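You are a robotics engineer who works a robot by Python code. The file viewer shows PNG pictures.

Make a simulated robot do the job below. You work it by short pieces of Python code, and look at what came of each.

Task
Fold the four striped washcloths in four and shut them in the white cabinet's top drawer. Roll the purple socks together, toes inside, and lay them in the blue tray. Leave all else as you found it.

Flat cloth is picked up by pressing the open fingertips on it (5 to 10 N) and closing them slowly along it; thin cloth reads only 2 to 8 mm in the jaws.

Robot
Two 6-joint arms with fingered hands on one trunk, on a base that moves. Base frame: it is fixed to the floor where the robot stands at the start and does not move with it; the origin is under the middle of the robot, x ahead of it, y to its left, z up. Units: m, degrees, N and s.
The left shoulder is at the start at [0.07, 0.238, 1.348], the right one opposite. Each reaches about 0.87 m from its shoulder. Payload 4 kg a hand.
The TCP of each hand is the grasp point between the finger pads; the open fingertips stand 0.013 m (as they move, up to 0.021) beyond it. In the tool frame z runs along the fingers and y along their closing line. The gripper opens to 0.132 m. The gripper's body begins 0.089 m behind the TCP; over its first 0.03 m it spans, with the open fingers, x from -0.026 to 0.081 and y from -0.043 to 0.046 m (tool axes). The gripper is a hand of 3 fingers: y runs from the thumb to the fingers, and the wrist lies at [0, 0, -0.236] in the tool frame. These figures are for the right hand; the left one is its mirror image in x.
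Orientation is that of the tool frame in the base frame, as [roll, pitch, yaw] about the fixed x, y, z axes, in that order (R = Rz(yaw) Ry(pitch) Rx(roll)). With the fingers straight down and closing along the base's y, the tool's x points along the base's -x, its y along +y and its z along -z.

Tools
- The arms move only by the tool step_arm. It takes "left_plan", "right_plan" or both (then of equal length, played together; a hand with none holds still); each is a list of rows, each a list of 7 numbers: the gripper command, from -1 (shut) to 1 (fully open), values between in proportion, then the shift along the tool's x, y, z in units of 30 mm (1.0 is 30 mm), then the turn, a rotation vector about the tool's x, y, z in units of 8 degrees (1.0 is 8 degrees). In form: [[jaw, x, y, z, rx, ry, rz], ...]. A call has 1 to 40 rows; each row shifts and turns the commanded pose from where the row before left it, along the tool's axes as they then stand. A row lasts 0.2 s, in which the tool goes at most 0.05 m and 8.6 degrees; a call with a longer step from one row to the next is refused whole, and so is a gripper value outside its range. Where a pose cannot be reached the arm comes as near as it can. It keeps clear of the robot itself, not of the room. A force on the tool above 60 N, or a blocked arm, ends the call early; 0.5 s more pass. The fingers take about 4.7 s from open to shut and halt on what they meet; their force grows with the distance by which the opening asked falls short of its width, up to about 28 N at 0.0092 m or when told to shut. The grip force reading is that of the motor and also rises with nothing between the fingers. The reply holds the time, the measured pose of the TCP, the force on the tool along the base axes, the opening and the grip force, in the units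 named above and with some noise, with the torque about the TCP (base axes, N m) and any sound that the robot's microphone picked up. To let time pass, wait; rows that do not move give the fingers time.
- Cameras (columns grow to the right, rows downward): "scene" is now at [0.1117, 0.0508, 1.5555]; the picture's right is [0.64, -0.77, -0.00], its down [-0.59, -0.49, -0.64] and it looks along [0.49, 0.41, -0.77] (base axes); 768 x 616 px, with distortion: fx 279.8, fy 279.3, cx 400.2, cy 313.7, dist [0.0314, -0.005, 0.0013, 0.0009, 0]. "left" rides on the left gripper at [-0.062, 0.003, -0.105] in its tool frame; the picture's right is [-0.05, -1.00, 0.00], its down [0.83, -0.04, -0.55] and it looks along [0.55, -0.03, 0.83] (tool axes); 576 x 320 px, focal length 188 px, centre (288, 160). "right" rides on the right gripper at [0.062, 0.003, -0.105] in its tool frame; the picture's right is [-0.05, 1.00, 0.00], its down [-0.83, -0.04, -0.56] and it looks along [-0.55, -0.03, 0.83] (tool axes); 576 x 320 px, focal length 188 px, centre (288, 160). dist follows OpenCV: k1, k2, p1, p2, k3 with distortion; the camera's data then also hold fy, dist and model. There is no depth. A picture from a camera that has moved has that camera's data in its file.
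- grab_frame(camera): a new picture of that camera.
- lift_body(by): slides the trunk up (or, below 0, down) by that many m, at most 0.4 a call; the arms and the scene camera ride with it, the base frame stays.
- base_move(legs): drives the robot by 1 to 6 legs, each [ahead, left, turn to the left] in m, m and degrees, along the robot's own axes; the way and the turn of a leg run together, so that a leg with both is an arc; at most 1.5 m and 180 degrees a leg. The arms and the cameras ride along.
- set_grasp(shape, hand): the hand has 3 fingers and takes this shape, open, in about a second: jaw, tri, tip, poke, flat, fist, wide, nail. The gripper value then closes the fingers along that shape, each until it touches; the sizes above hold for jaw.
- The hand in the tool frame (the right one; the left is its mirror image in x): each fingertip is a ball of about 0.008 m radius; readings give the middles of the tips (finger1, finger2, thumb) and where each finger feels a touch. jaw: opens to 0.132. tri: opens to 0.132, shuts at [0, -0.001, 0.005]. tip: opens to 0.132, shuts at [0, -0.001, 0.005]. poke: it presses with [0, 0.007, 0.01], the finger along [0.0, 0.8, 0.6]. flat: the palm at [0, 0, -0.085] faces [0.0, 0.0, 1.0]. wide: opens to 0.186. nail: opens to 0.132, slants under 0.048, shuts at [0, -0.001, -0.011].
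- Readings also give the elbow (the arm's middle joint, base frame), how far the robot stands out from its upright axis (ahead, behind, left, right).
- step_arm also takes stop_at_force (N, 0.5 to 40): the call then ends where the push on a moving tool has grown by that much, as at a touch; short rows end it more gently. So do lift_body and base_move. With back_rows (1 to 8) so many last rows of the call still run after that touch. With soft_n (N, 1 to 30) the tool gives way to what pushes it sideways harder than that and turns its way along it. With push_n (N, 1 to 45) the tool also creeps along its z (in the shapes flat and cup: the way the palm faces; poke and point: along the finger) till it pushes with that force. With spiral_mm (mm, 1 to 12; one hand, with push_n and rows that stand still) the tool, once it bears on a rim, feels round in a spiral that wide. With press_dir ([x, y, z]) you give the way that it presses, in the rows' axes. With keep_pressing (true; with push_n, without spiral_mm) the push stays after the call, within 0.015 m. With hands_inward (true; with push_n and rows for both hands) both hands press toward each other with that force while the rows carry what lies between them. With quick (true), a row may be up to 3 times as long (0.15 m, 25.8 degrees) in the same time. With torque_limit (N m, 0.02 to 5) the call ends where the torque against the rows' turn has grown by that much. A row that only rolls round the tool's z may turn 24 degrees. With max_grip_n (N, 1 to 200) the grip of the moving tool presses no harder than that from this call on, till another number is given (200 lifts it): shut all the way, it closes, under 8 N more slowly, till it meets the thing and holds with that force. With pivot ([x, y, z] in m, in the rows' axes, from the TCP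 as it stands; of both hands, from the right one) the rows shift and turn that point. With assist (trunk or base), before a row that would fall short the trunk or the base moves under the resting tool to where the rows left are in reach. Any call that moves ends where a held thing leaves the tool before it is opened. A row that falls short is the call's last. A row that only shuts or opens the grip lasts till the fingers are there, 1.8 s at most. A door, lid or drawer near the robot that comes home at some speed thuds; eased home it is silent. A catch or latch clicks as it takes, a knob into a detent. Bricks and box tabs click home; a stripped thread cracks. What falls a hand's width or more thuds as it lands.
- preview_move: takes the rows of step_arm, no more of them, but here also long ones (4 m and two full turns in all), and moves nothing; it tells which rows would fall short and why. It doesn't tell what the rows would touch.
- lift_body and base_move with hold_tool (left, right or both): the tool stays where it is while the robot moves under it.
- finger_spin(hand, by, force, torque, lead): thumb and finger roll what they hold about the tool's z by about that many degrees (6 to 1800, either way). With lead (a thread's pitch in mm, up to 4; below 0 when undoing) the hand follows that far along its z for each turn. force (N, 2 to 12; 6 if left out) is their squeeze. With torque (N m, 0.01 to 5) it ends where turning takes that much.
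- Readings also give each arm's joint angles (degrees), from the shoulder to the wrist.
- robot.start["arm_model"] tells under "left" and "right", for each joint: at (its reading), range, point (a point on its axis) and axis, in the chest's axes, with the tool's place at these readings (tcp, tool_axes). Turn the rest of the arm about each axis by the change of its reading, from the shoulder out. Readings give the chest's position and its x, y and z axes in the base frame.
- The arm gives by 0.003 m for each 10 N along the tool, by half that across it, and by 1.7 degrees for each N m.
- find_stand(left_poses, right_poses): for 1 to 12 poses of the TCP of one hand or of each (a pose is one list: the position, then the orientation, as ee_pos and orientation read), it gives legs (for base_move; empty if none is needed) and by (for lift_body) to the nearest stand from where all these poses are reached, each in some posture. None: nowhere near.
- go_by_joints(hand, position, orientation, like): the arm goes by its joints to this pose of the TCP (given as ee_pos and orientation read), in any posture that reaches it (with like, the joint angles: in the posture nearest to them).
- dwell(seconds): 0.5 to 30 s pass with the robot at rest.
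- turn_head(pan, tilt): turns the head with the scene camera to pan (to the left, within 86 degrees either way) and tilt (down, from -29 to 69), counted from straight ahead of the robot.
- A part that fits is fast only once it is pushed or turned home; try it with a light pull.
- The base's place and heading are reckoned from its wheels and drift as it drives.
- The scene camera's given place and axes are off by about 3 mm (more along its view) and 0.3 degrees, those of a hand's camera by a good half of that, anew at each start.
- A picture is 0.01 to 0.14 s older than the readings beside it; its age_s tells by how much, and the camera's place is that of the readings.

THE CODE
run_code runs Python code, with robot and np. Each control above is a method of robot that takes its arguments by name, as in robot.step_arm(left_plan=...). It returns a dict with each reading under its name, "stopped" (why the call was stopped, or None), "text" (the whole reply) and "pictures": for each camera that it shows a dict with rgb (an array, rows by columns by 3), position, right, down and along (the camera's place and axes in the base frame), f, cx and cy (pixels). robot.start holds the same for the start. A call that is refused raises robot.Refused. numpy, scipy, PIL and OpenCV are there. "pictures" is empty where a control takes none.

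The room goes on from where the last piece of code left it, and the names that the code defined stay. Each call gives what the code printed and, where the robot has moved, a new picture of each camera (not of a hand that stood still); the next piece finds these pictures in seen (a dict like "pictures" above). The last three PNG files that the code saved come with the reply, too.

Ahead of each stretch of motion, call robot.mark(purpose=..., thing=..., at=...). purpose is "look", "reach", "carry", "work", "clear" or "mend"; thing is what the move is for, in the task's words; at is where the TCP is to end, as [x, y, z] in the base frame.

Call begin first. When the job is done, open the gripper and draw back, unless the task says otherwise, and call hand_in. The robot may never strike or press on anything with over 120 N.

Request:
begin()

```text
The code runs in /workdir/runs/start0.
time_s: 0.0
left_ee_pos: [0.3361, 0.4875, 0.8982]
left_orientation: [-179.9, -0.1, -180.0]
left_contact_force: [0.0, 0.0, 0.0]
left_torque: [0.0, 0.0, 0.0]
left_width: 0.1319
left_finger_force: 0.1
left_shape: jaw
left_fingertips: [[-0.0124, 0.0738, 0.0047], [0.0128, 0.0732, 0.0046], [-0.0004, -0.0755, 0.0037]]
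left_joint angles: [-36.2, 86.6, 0.0, 108.4, 73.9, -57.0, 112.2]
left_elbow: [0.083, 0.558, 1.315]
right_ee_pos: [0.4329, -0.2369, 0.9019]
right_orientation: [-179.9, -0.1, -180.0]
right_contact_force: [0.0, 0.0, 0.0]
right_torque: [0.0, 0.0, 0.0]
right_width: 0.1319
right_finger_force: 0.1
right_shape: jaw
right_fingertips: [[0.0117, 0.0736, 0.0054], [-0.0121, 0.0741, 0.0047], [0.0006, -0.0755, 0.0033]]
right_joint angles: [5.9, 0.0, 0.0, 109.2, 0.0, -115.1, -90.0]
right_elbow: [0.133, -0.238, 1.032]
trunk travel left (down, up): [-0.794, 0.146]
robot x, y, heading: [-0.0014, 0.0014, 0.3]
stands out: [0.47, 0.24, 0.62, 0.32]
chest position: [0.0022, 0.0015, 1.3477]
chest axes: [[1.0, 0.0, -0.0017], [0.0, 1.0, -0.0011], [0.0017, 0.0011, 1.0]]
head pan, tilt: [39.6, 50.2]
at 0 s; pictures: scene, right, left
```

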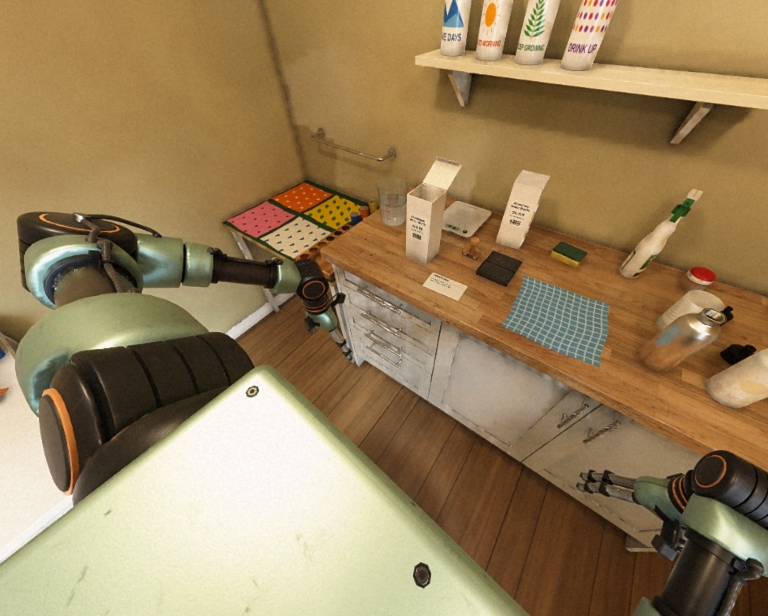

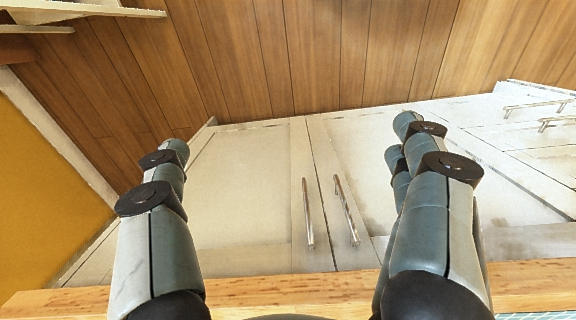

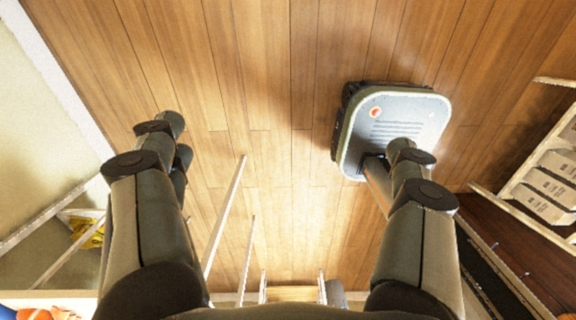

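```python
import json
print([k for k in robot.start.keys()])
print(robot.start["arm_model"])
print([m for m in dir(robot) if not m.startswith('_')])
from PIL import Image
def save(p,name,scale=1):
    im=Image.fromarray(np.asarray(p['rgb']).astype(np.uint8))
    if scale!=1: im=im.resize((int(im.width*scale),int(im.height*scale)),Image.LANCZOS)
    im.save(name)
print({k:v for k,v in robot.start['pictures']['scene'].items() if k!='rgb'})
robot.mark(purpose="look",thing="washcloths, socks, cabinet and tray",at=[0.336,0.4875,0.898])
r=robot.turn_head(pan=86,tilt=30)
print(r['text'])
g=robot.grab_frame(camera="scene"); P1=g['pictures']['scene']; save(P1,'a1.png',1.5)
```

```text
['stopped', 'text', 'time_s', 'left_ee_pos', 'left_orientation', 'left_contact_force', 'left_torque', 'left_width', 'left_finger_force', 'left_shape', 'left_fingertips', 'left_joint angles', 'left_elbow', 'right_ee_pos', 'right_orientation', 'right_contact_force', 'right_torque', 'right_width', 'right_finger_force', 'right_shape', 'right_fingertips', 'right_joint angles', 'right_elbow', 'trunk travel left (down, up)', 'robot x, y, heading', 'stands out', 'chest position', 'chest axes', 'head pan, tilt', 'pictures', 'arm_model']
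{'left': {'at': [-36.2, 86.57, 0.0, 108.43, 73.87, -56.96, 112.17], 'range': [[-66.0, 170.0], [-23.0, 147.0], [0.0, 0.0], [2.0, 144.0], [-164.0, 164.0], [-115.0, 115.0], [-172.0, 172.0]], 'point': [[0.0678, 0.1663, 0.0007], [0.0678, 0.2361, 0.0008], [0.0644, 0.3321, -0.0037], [0.0806, 0.5561, -0.032], [0.1658, 0.5527, -0.0938], [0.3326, 0.4851, -0.2105], [0.3327, 0.4852, -0.2655]], 'axis': [[0.0, -1.0, -0.0011], [0.8079, 0.0007, -0.5893], [0.0, 0.0, 0.0], [-0.5882, -0.059, -0.8066], [-0.7777, 0.315, 0.5441], [-0.3766, -0.9264, -0.0021], [-0.0021, -0.0014, 1.0]], 'slides': [False, False, False, False, False, False, False], 'tcp': [0.3331, 0.4854, -0.4469], 'tool_axes': [[-1.0, -0.0008, -0.0021], [-0.0008, 1.0, 0.0014], [0.0021, 0.0014, -1.0]]}, 'right': {'at': [5.94, 0.05, 0.0, 109.15, 0.03, -115.07, -90.04], 'range': [[-66.0, 170.0], [-23.0, 147.0], [0.0, 0.0], [2.0, 144.0], [-164.0, 164.0], [-115.0, 115.0], [-172.0, 172.0]], 'point': [[0.0678, -0.1694, 0.0004], [0.0678, -0.2392, 0.0003], [0.0779, -0.2392, -0.0954], [0.1312, -0.2391, -0.3153], [0.2353, -0.2391, -0.2994], [0.4294, -0.2392, -0.2081], [0.4295, -0.2391, -0.2631]], 'axis': [[0.0, -1.0, -0.0011], [-0.9945, 0.0001, -0.1052], [0.0, 0.0, 0.0], [-0.0001, -1.0, -0.0003], [0.9049, -0.0002, 0.4256], [0.0001, -1.0, -0.0008], [0.0021, 0.0008, -1.0]], 'slides': [False, False, False, False, False, False, False], 'tcp': [0.4299, -0.239, -0.4445], 'tool_axes': [[-1.0, -0.0008, -0.0021], [-0.0008, 1.0, 0.0008], [0.0021, 0.0008, -1.0]]}}
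['Refused', 'start']
{'position': array([0.1117, 0.0508, 1.5555]), 'right': array([ 6.374e-01, -7.705e-01, -2.000e-04]), 'down': array([-0.5932, -0.4906, -0.6383]), 'along': array([ 0.4917,  0.407 , -0.7698]), 'f': 279.8, 'cx': 400.2, 'cy': 313.7, 'fy': 279.3, 'dist': array([ 0.0314, -0.005 ,  0.0013,  0.0009,  0.    ]), 'model': 'radial', 'age_s': 0.027}
time_s: 1.5
left_ee_pos: [0.3361, 0.4876, 0.8979]
left_orientation: [-179.9, -0.1, -179.9]
left_contact_force: [-0.2, 0.3, 0.3]
left_torque: [-0.06, -0.03, 0.0]
left_width: 0.1319
left_finger_force: 0.1
left_shape: jaw
left_fingertips: [[-0.0124, 0.0738, 0.0047], [0.0128, 0.0732, 0.0046], [-0.0004, -0.0755, 0.0037]]
left_joint angles: [-35.7, 85.9, 0.0, 108.3, 73.6, -57.6, 111.8]
left_elbow: [0.0811, 0.557, 1.312]
right_ee_pos: [0.4331, -0.2366, 0.9022]
right_orientation: [-179.9, -0.1, -180.0]
right_contact_force: [0.1, 0.0, 0.1]
right_torque: [0.0, 0.02, 0.0]
right_width: 0.1319
right_finger_force: 0.0
right_shape: jaw
right_fingertips: [[0.0117, 0.0736, 0.0054], [-0.0121, 0.0741, 0.0047], [0.0006, -0.0755, 0.0033]]
right_joint angles: [6.0, -0.1, 0.0, 109.1, -0.2, -115.2, -90.1]
right_elbow: [0.133, -0.237, 1.033]
trunk travel left (down, up): [-0.794, 0.146]
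robot x, y, heading: [-0.0014, 0.0014, 0.3]
stands out: [0.47, 0.24, 0.62, 0.32]
chest position: [0.0022, 0.0016, 1.3477]
chest axes: [[1.0, 0.0, -0.0017], [0.0, 1.0, -0.0012], [0.0017, 0.0012, 1.0]]
head pan, tilt: [85.9, 30.1]
at 2 s; pictures: scene, a1.png
```

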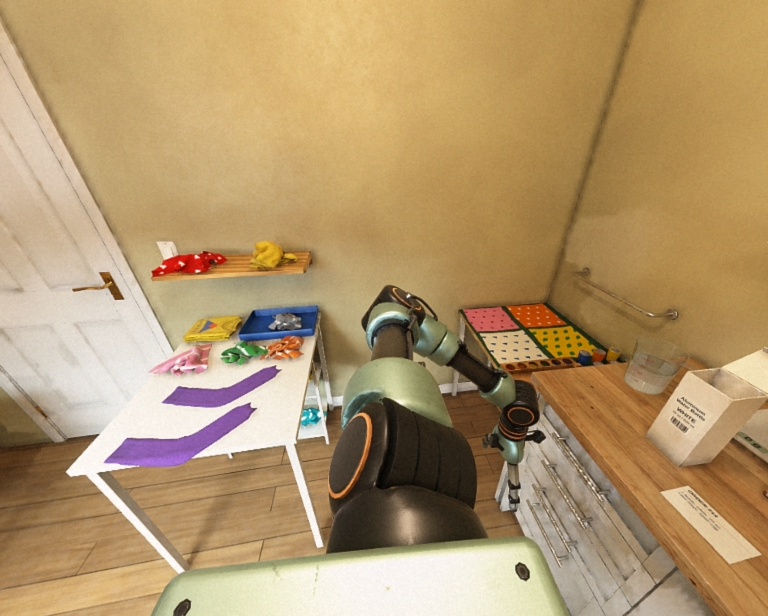

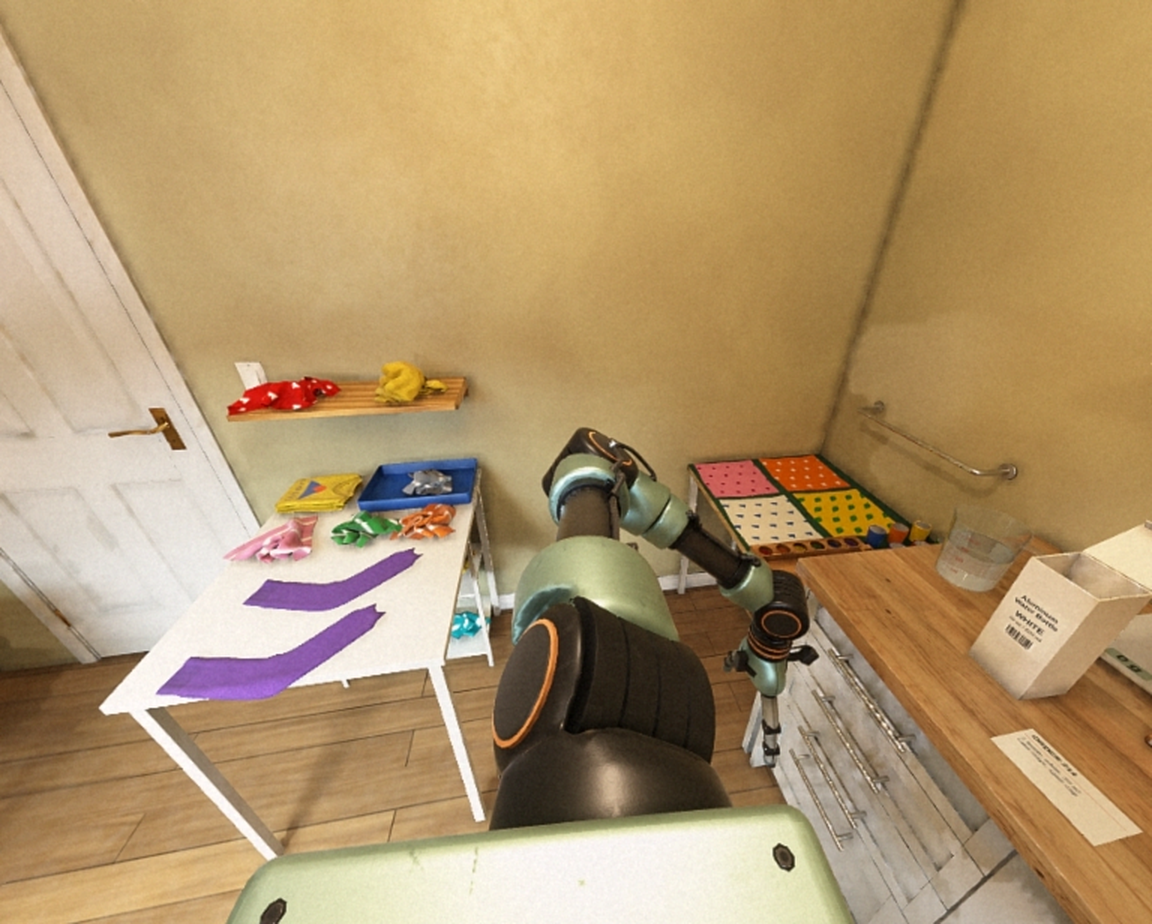

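```python
r=robot.turn_head(pan=-86,tilt=30)
g=robot.grab_frame(camera="scene"); P2=g['pictures']['scene']; save(P2,'a2.png',1.5)
print({k:v for k,v in P2.items() if k!='rgb'})
```

```text
{'position': array([ 0.0589, -0.0884,  1.5855]), 'right': array([-0.9975, -0.07  ,  0.0017]), 'down': array([-0.0365,  0.4988, -0.8659]), 'along': array([ 0.0598, -0.8639, -0.5002]), 'f': 279.8, 'cx': 400.2, 'cy': 313.7, 'fy': 279.3, 'dist': array([ 0.0314, -0.005 ,  0.0013,  0.0009,  0.    ]), 'model': 'radial', 'age_s': 0.044}
at 5 s; pictures: scene, a2.png
```

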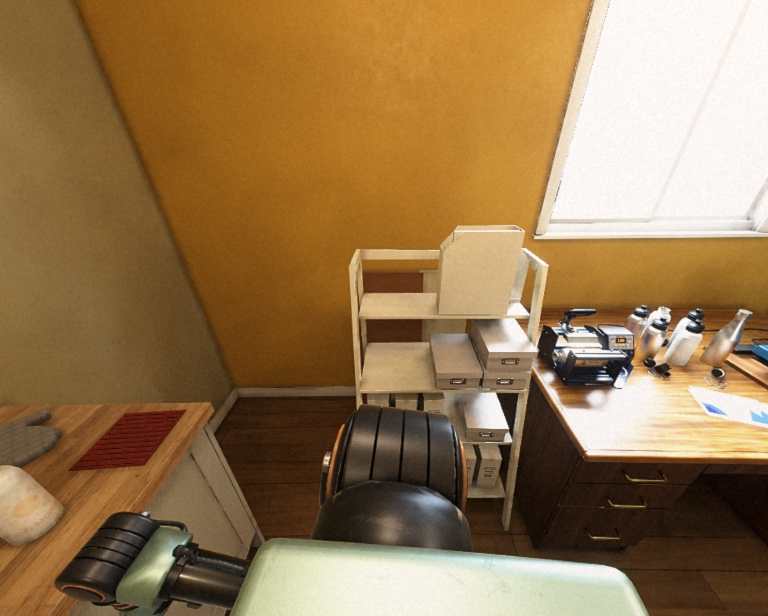

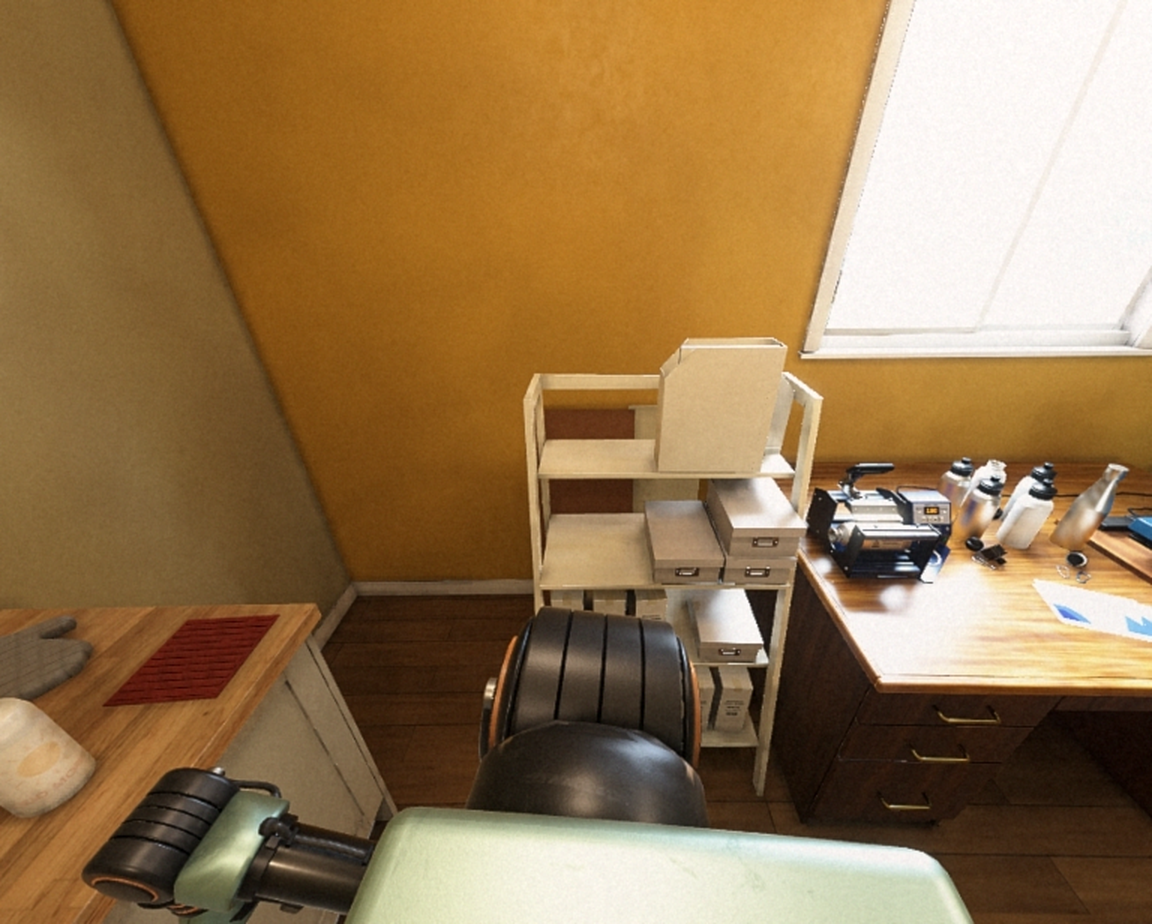

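```python
import cv2
from scipy.spatial.transform import Rotation as Rot
def ray(p,u,v):
    if 'dist' in p and p.get('dist') is not None:
        K=np.array([[p['f'],0,p['cx']],[0,p.get('fy',p['f']),p['cy']],[0,0,1.]])
        x,y=cv2.undistortPoints(np.array([[[u,v]]],float),K,np.array(p['dist'],float),criteria=(3,50,1e-9)).ravel() if False else cv2.undistortPointsIter(np.array([[[u,v]]],float),K,np.array(p['dist'],float),None,None,(3,50,1e-9)).ravel()
    else:
        x,y=(u-p['cx'])/p['f'],(v-p['cy'])/p['f']
    d=np.array(p['along'])+x*np.array(p['right'])+y*np.array(p['down'])
    return np.array(p['position'],float),d/np.linalg.norm(d)
def onz(p,u,v,z):
    o,d=ray(p,u,v); return o+d*(z-o[2])/d[2]
def onplane(p,u,v,p0,n):
    o,d=ray(p,u,v); n=np.array(n,float); return o+d*((np.array(p0)-o)@n)/(d@n)
def proj(p,X):
    X=np.atleast_2d(np.array(X,float))-np.array(p['position'])
    z=X@np.array(p['along']); x=X@np.array(p['right'])/z; y=X@np.array(p['down'])/z
    if 'dist' in p and p.get('dist') is not None:
        k1,k2,p1,p2,k3=p['dist']; r2=x*x+y*y; s=1+k1*r2+k2*r2**2+k3*r2**3
        x,y=x*s+2*p1*x*y+p2*(r2+2*x*x), y*s+p1*(r2+2*y*y)+2*p2*x*y
    return np.stack([p['cx']+p['f']*x,p['cy']+p.get('fy',p['f'])*y],1)
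def tri(obs):
    A=np.zeros((3,3));b=np.zeros(3)
    for p,u,v in obs:
        o,d=ray(p,u,v); M=np.eye(3)-np.outer(d,d); A+=M; b+=M@o
    X=np.linalg.solve(A,b)
    return X,[float(np.linalg.norm(proj(p,X)[0]-[u,v])) for p,u,v in obs]
np.set_printoptions(precision=4,suppress=True,linewidth=150)
P0=robot.start['pictures']['scene']
print('counter corner', [onz(P0,320,252,z) for z in (0.85,0.9,0.95)])
print('counter corner P1', [onz(P1,531,372,z) for z in (0.85,0.9,0.95)])
print('counter other end', [onz(P2,211,403,z) for z in (0.85,0.9,0.95)])
print('counter base', onz(P0,630,545,0), onz(P1,498,508,0))
print('sock table legs', onz(P1,320,546,0),onz(P1,186,572,0))
for z in (0.7,0.75,0.8): print(z,onz(P1,296,443,z),onz(P1,67,474,z),onz(P1,319,307,z))
print('wall',onz(P1,335,406,0),onz(P1,470,392,0),onz(P2,237,397,0))
print('shelf',onz(P2,506,531,0),'desk',onz(P2,537,549,0))
```

```text
counter corner [array([0.6054, 0.8756, 0.85  ]), array([0.5704, 0.8172, 0.9   ]), array([0.5354, 0.7587, 0.95  ])]
counter corner P1 [array([0.6154, 0.8749, 0.85  ]), array([0.5775, 0.8216, 0.9   ]), array([0.5397, 0.7684, 0.95  ])]
counter other end [array([ 0.7371, -0.7165,  0.85  ]), array([ 0.691 , -0.6738,  0.9   ]), array([ 0.6449, -0.6311,  0.95  ])]
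counter base [ 0.7476 -0.6727  0.    ] [0.607  0.8121 0.    ]
sock table legs [-0.269  0.718  0.   ] [-0.827   0.6761 -0.    ]
0.7 [-0.2599  0.7431  0.7   ] [-0.9426  0.6983  0.7   ] [-0.3577  1.7401  0.7   ]
0.75 [-0.2419  0.7063  0.75  ] [-0.886   0.6641  0.75  ] [-0.3341  1.647   0.75  ]
0.8 [-0.2239  0.6695  0.8   ] [-0.8295  0.6298  0.8   ] [-0.3106  1.5539  0.8   ]
wall [-0.3082  1.5337  0.    ] [0.6954 1.5952 0.    ] [ 1.3685 -1.508   0.    ]
shelf [-0.4015 -0.7878  0.    ] desk [-0.5237 -0.7294  0.    ]
at 5 s; pictures: none, as the robot has not moved
```

```python
g=robot.grab_frame(camera="left"); L0=g['pictures']['left']; save(L0,'a1.png',2.5)
print({k:v for k,v in L0.items() if k!='rgb'})
for uv in [(262,272),(322,270),(245,157),(254,216),(470,185),(535,80),(240,296),(340,296)]:
    print(uv,onz(L0,*uv,0))
```

```text
{'position': array([0.3976, 0.4915, 1.0022]), 'right': array([ 0.0532, -0.9986,  0.001 ]), 'down': array([-0.8297, -0.0436,  0.5565]), 'along': array([-0.5557, -0.0305, -0.8308]), 'f': 188.3, 'cx': 288.0, 'cy': 160.0, 'age_s': 0.04}
(262, 272) [-1.7204  0.6548  0.    ]
(322, 270) [-1.6459  0.0231  0.    ]
(245, 157) [-0.2642  0.728   0.    ]
(254, 216) [-0.8253  0.6976  0.    ]
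(470, 185) [-0.417  -0.8362  0.    ]
(535, 80) [ 0.2722 -0.7514  0.    ]
(240, 296) [-2.3314  0.9412  0.    ]
(340, 296) [-2.2687 -0.2983  0.    ]
at 5 s; pictures: a1.png
```

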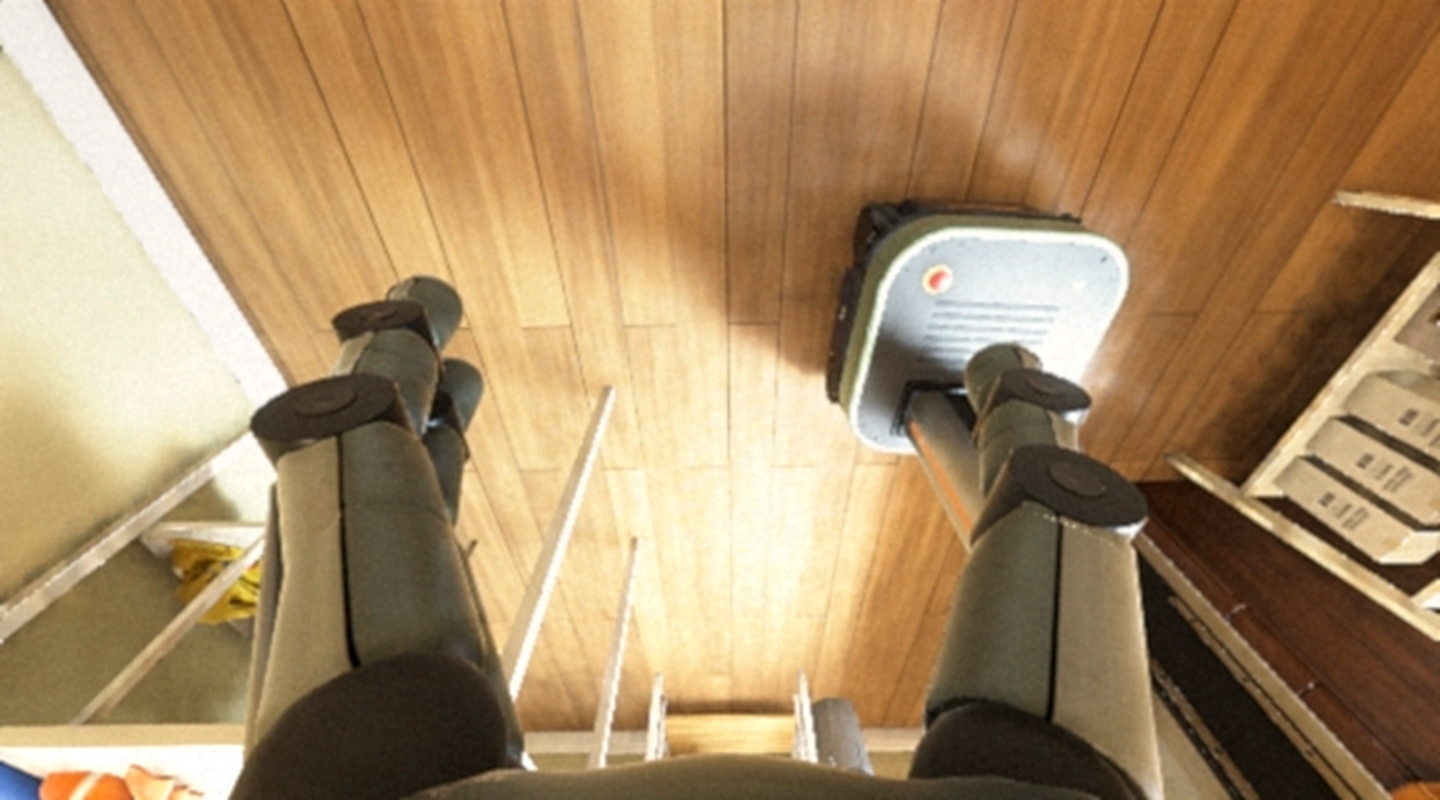

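```python
robot.mark(purpose="look",thing="striped washcloths and white cabinet",at=[-0.336,-0.4875,0.898])
robot.turn_head(pan=0,tilt=32)
r=robot.base_move(legs=[[0,0,180]])
print(r['text'])
g=robot.grab_frame(camera="scene"); P3=g['pictures']['scene']; save(P3,'a1.png',2)
```

```text
time_s: 14.0
left_ee_pos: [-0.3421, -0.4833, 0.8978]
left_orientation: [-179.9, -0.1, -0.7]
left_contact_force: [0.0, 0.1, 0.1]
left_torque: [-0.01, -0.01, 0.0]
left_width: 0.1319
left_finger_force: 0.0
left_shape: jaw
left_fingertips: [[-0.0124, 0.0738, 0.0047], [0.0128, 0.0732, 0.0046], [-0.0004, -0.0755, 0.0037]]
left_joint angles: [-35.7, 85.9, 0.0, 108.3, 73.6, -57.5, 111.8]
left_elbow: [-0.088, -0.5559, 1.312]
right_ee_pos: [-0.43, 0.2421, 0.9024]
right_orientation: [-179.8, -0.1, -0.7]
right_contact_force: [-0.2, -0.1, 0.2]
right_torque: [0.01, -0.03, 0.0]
right_width: 0.1319
right_finger_force: 0.1
right_shape: jaw
right_fingertips: [[0.0117, 0.0736, 0.0054], [-0.0121, 0.0741, 0.0047], [0.0006, -0.0755, 0.0033]]
right_joint angles: [6.1, -0.1, 0.0, 109.1, -0.2, -115.2, -90.1]
right_elbow: [-0.131, 0.239, 1.033]
trunk travel left (down, up): [-0.794, 0.146]
robot x, y, heading: [0.0025, -0.0006, 179.1]
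stands out: [0.47, 0.26, 0.62, 0.32]
chest position: [-0.0021, -0.0017, 1.3477]
chest axes: [[-0.9999, 0.0127, -0.0015], [-0.0127, -0.9999, -0.0014], [-0.0015, -0.0013, 1.0]]
head pan, tilt: [0.0, 32.0]
at 14 s; pictures: scene, right, left, a1.png
```

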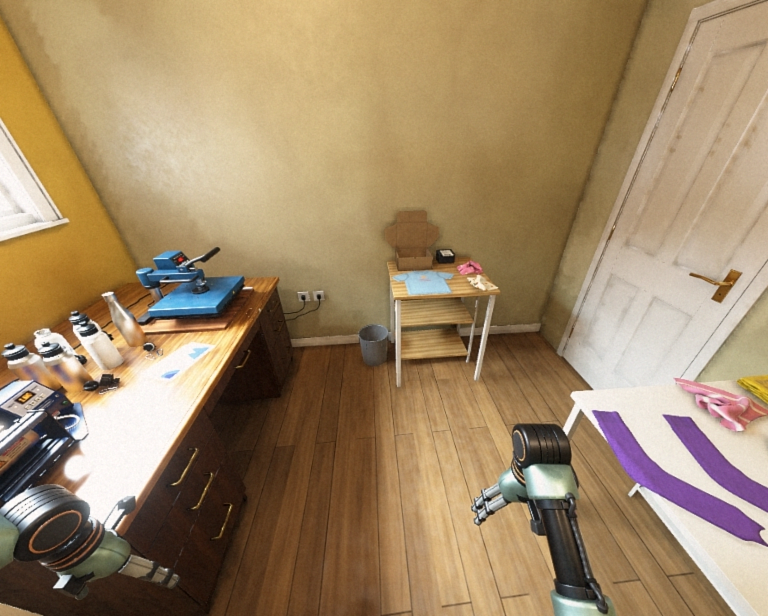

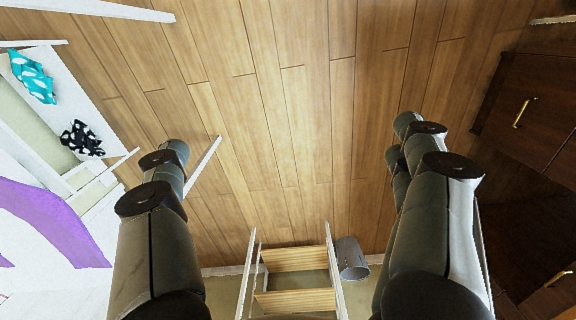

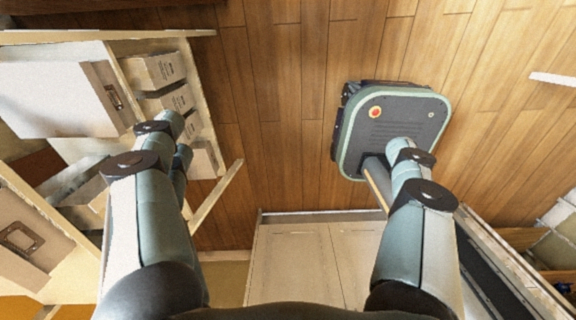

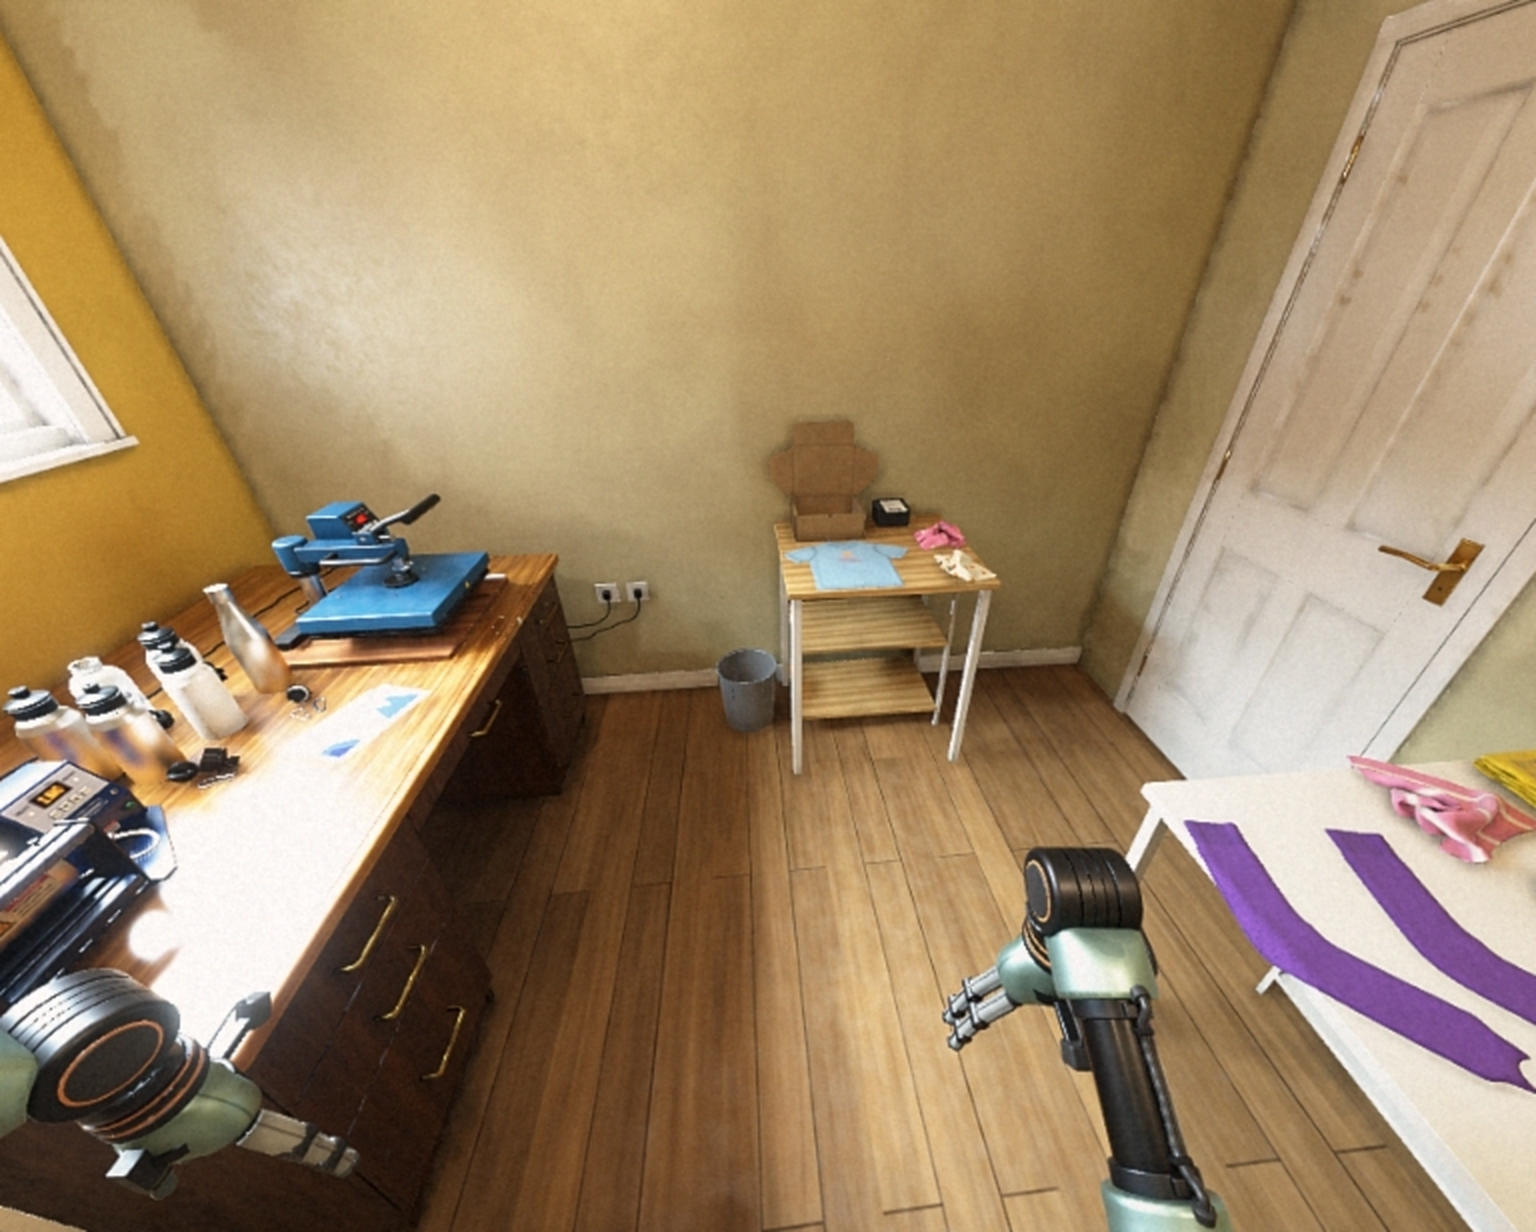

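```python
def crop(p,box,name,scale=4):
    im=Image.fromarray(np.asarray(p['rgb']).astype(np.uint8)).crop(box)
    im=im.resize((int(im.width*scale),int(im.height*scale)),Image.BICUBIC); im.save(name)
crop(P3,(375,220,515,320),'a1.png',8)
robot.turn_head(pan=-65,tilt=35)
g=robot.grab_frame(camera="scene"); P4=g['pictures']['scene']; save(P4,'a2.png',2)
crop(P1,(130,220,350,450),'a3.png',5)
```

```text
at 16 s; pictures: scene, a1.png, a2.png, a3.png
```

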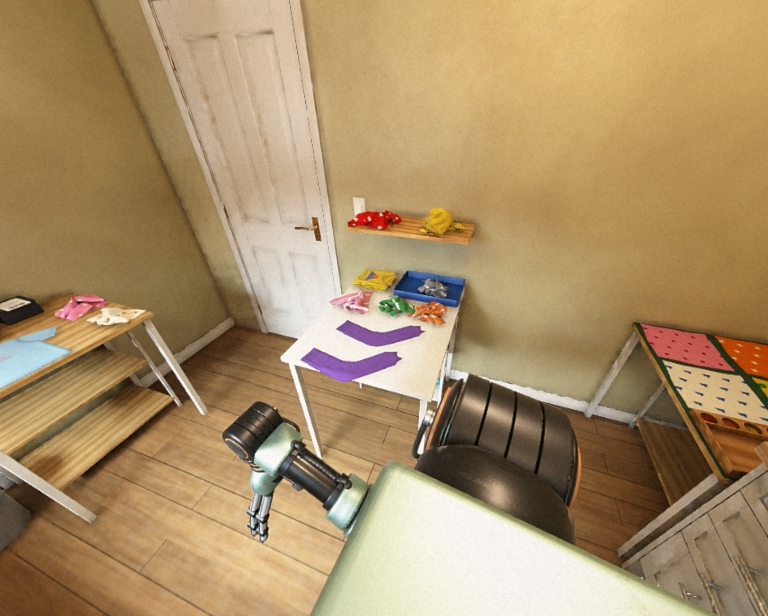

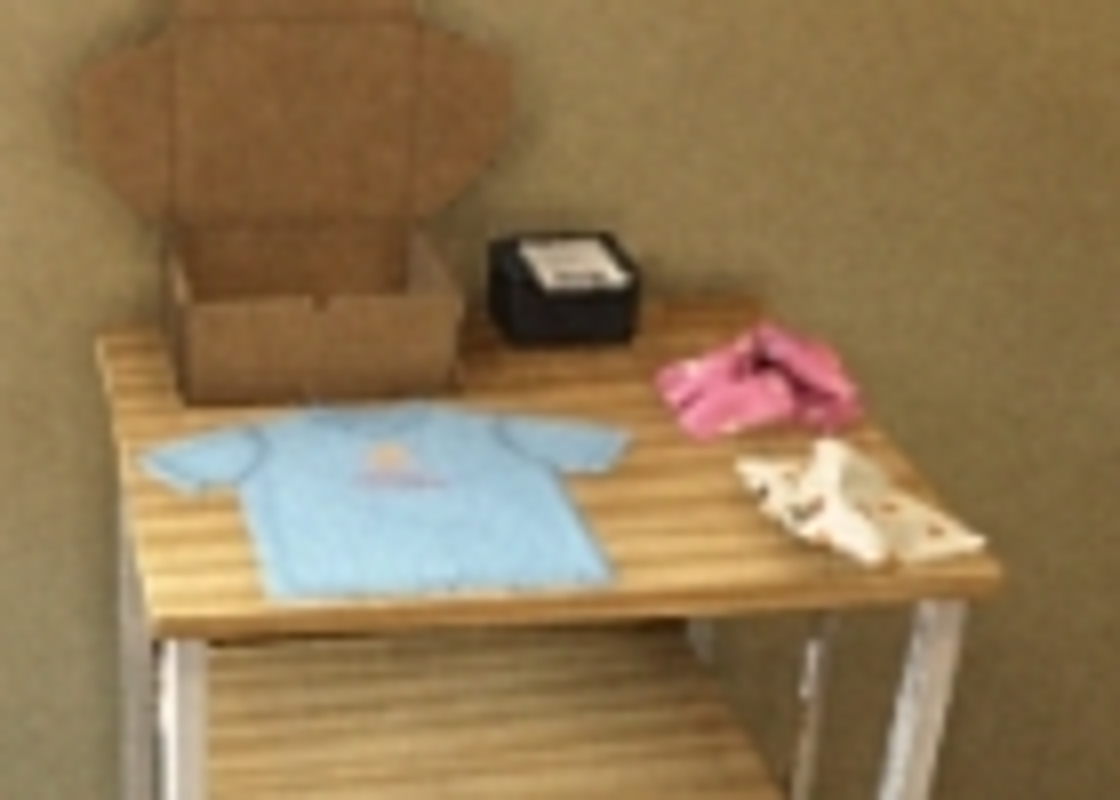

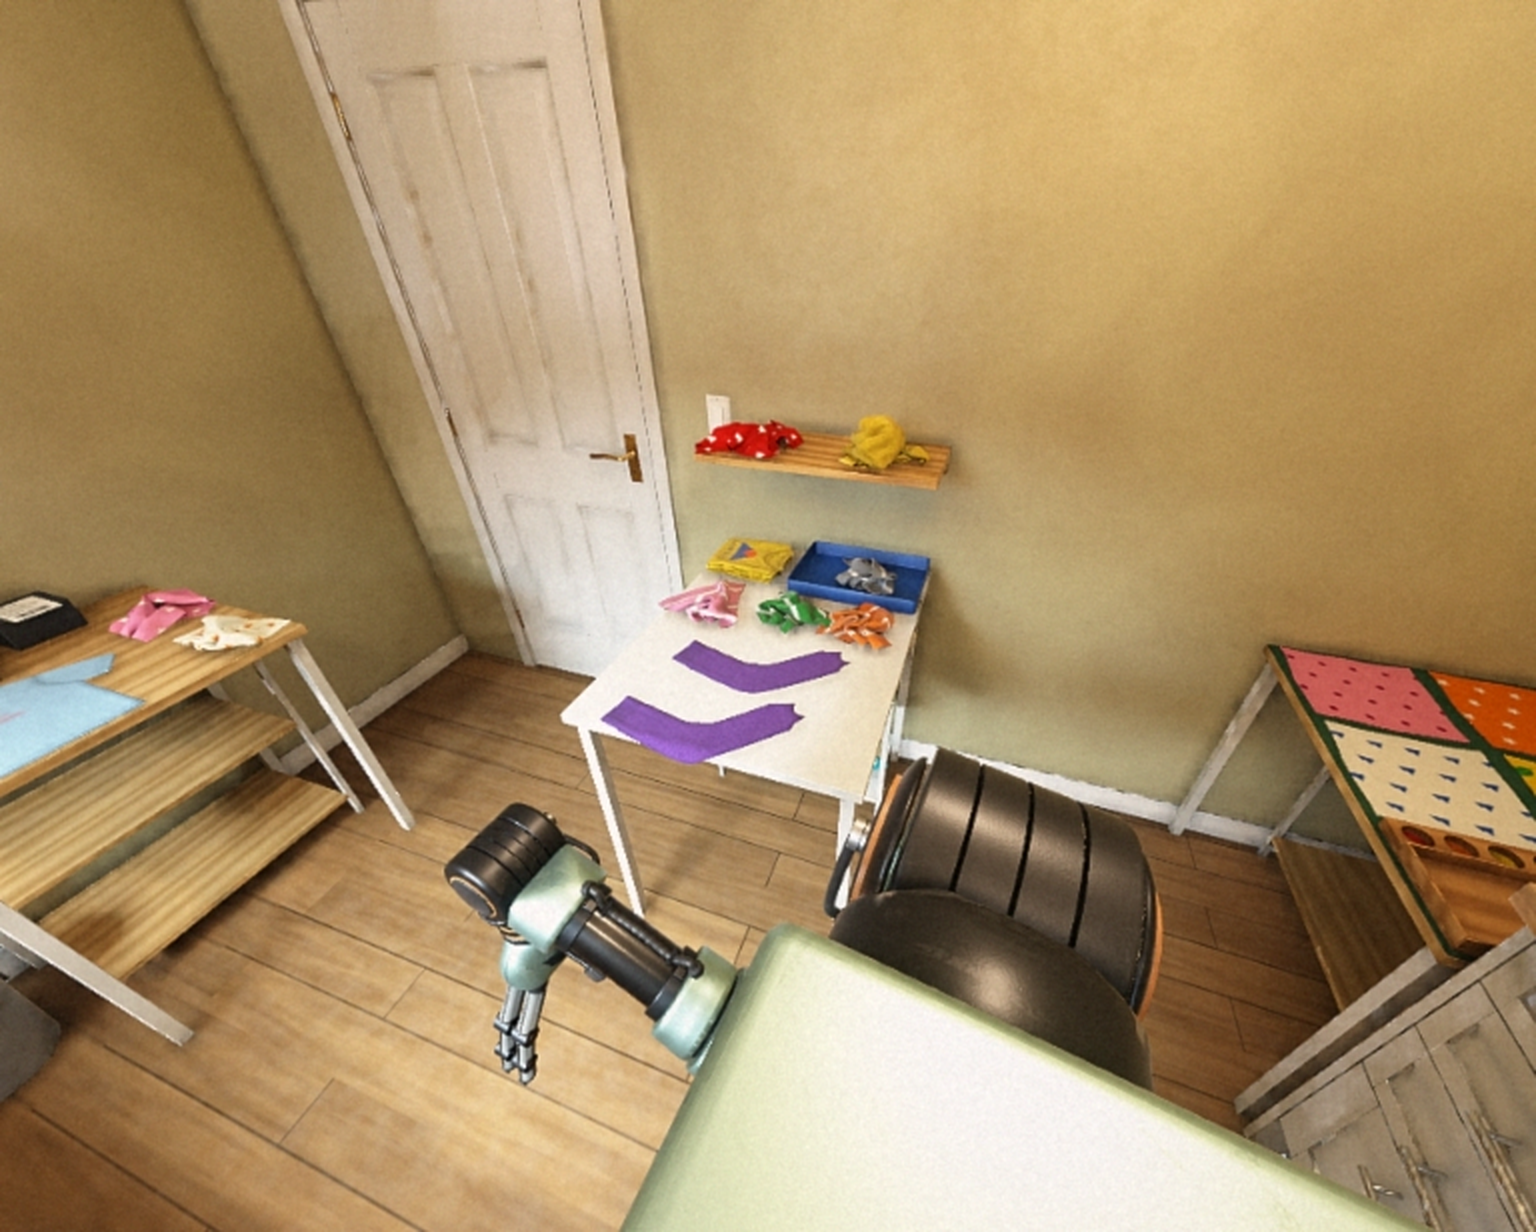

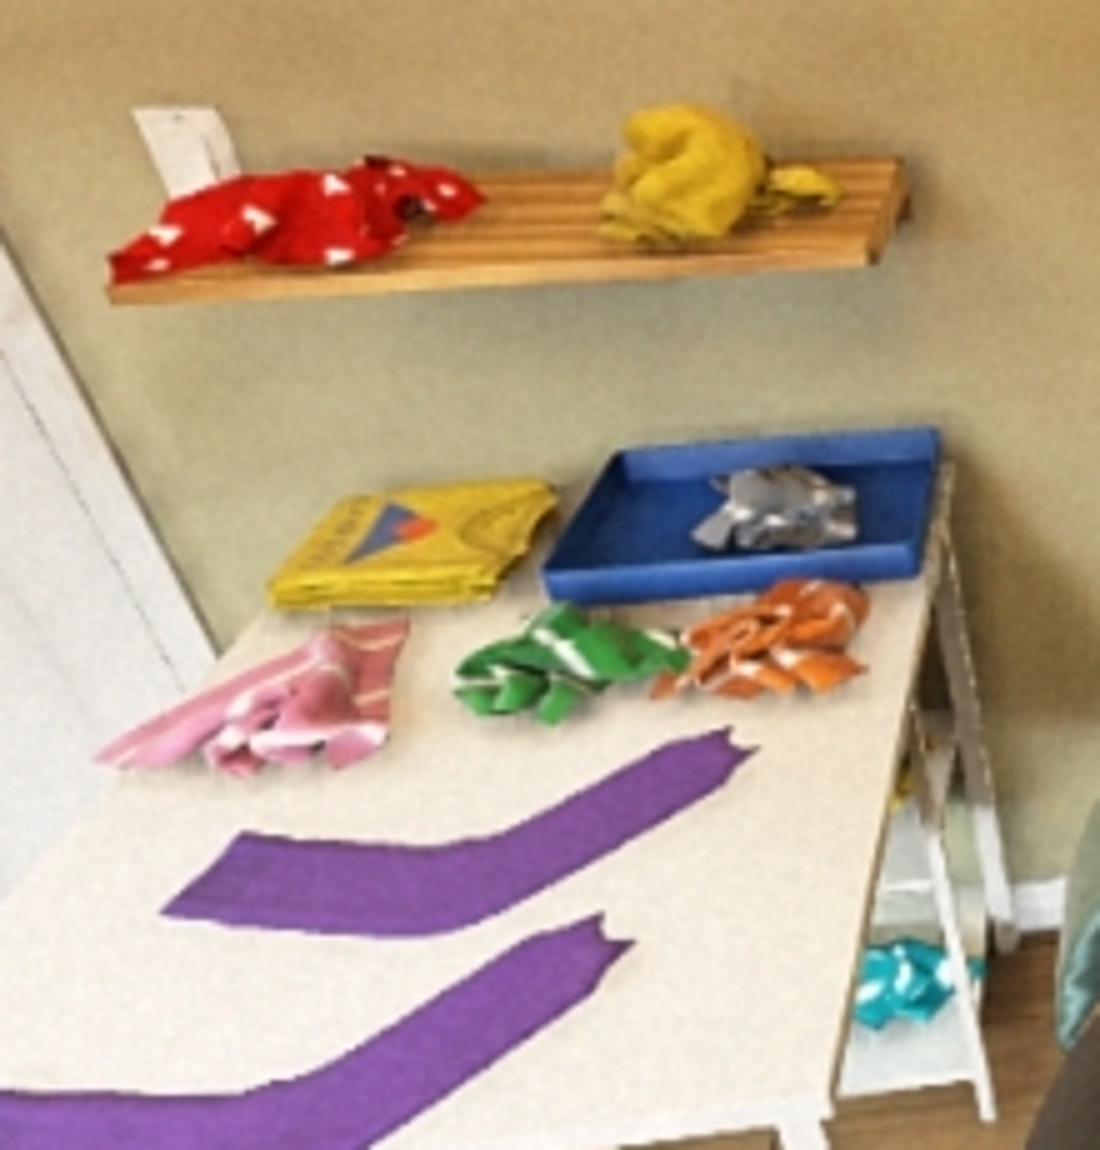

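```python
import time
from PIL import ImageDraw
def plan(p,z,c,heading,w,h,res=0.001,name=None,grid=0.1):
    # top view; image up = heading direction, centre c
    a=np.radians(heading); f=np.array([np.cos(a),np.sin(a),0]); rt=np.array([np.sin(a),-np.cos(a),0])
    W,H=int(w/res),int(h/res)
    uu,vv=np.meshgrid((np.arange(W)-W/2)*res,(H/2-np.arange(H))*res)
    X=np.array([c[0],c[1],z])+uu[...,None]*rt+vv[...,None]*f
    uv=proj(p,X.reshape(-1,3)).reshape(H,W,2).astype(np.float32)
    im=cv2.remap(np.asarray(p['rgb']).astype(np.uint8),uv[...,0],uv[...,1],cv2.INTER_CUBIC)
    im=Image.fromarray(im)
    if grid:
        d=ImageDraw.Draw(im)
        def px(x,y):
            q=np.array([x-c[0],y-c[1],0]); return (W/2+q@rt/res,H/2-q@f/res)
        R=max(w,h)
        for x in np.arange(np.floor((c[0]-R)/grid)*grid,c[0]+R,grid):
            for y in np.arange(np.floor((c[1]-R)/grid)*grid,c[1]+R,grid):
                u,v=px(x,y)
                if 0<=u<W and 0<=v<H:
                    d.line([u-3,v,u+3,v],fill=(0,0,0)); d.line([u,v-3,u,v+3],fill=(0,0,0))
                    d.text((u+3,v+2),"%.2f,%.2f"%(x,y),fill=(0,0,0))
    if name: im.save(name)
    return im
print(tri([(P1,67,474),(P3,571,393),(P4,280.5,358)]))
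print(tri([(P1,319,307),(P4,465,279)]))
plan(P1,0.78,(-0.55,1.1),90,1.0,1.1,name='a1.png')
plan(P4,0.78,(-0.55,1.1),90,1.0,1.1,name='a2.png')
plan(P0,0.9,(0.9,0.1),0,1.7,0.8,res=0.0012,name='a3.png')
```

```text
(array([-0.9068,  0.6728,  0.7341]), [1.991507454613056, 0.9567060398304468, 1.6310268681634748])
(array([-0.3907,  1.8685,  0.6393]), [1.0464211722462518, 1.0582621189649666])
at 16 s; pictures: a1.png, a2.png, a3.png
```

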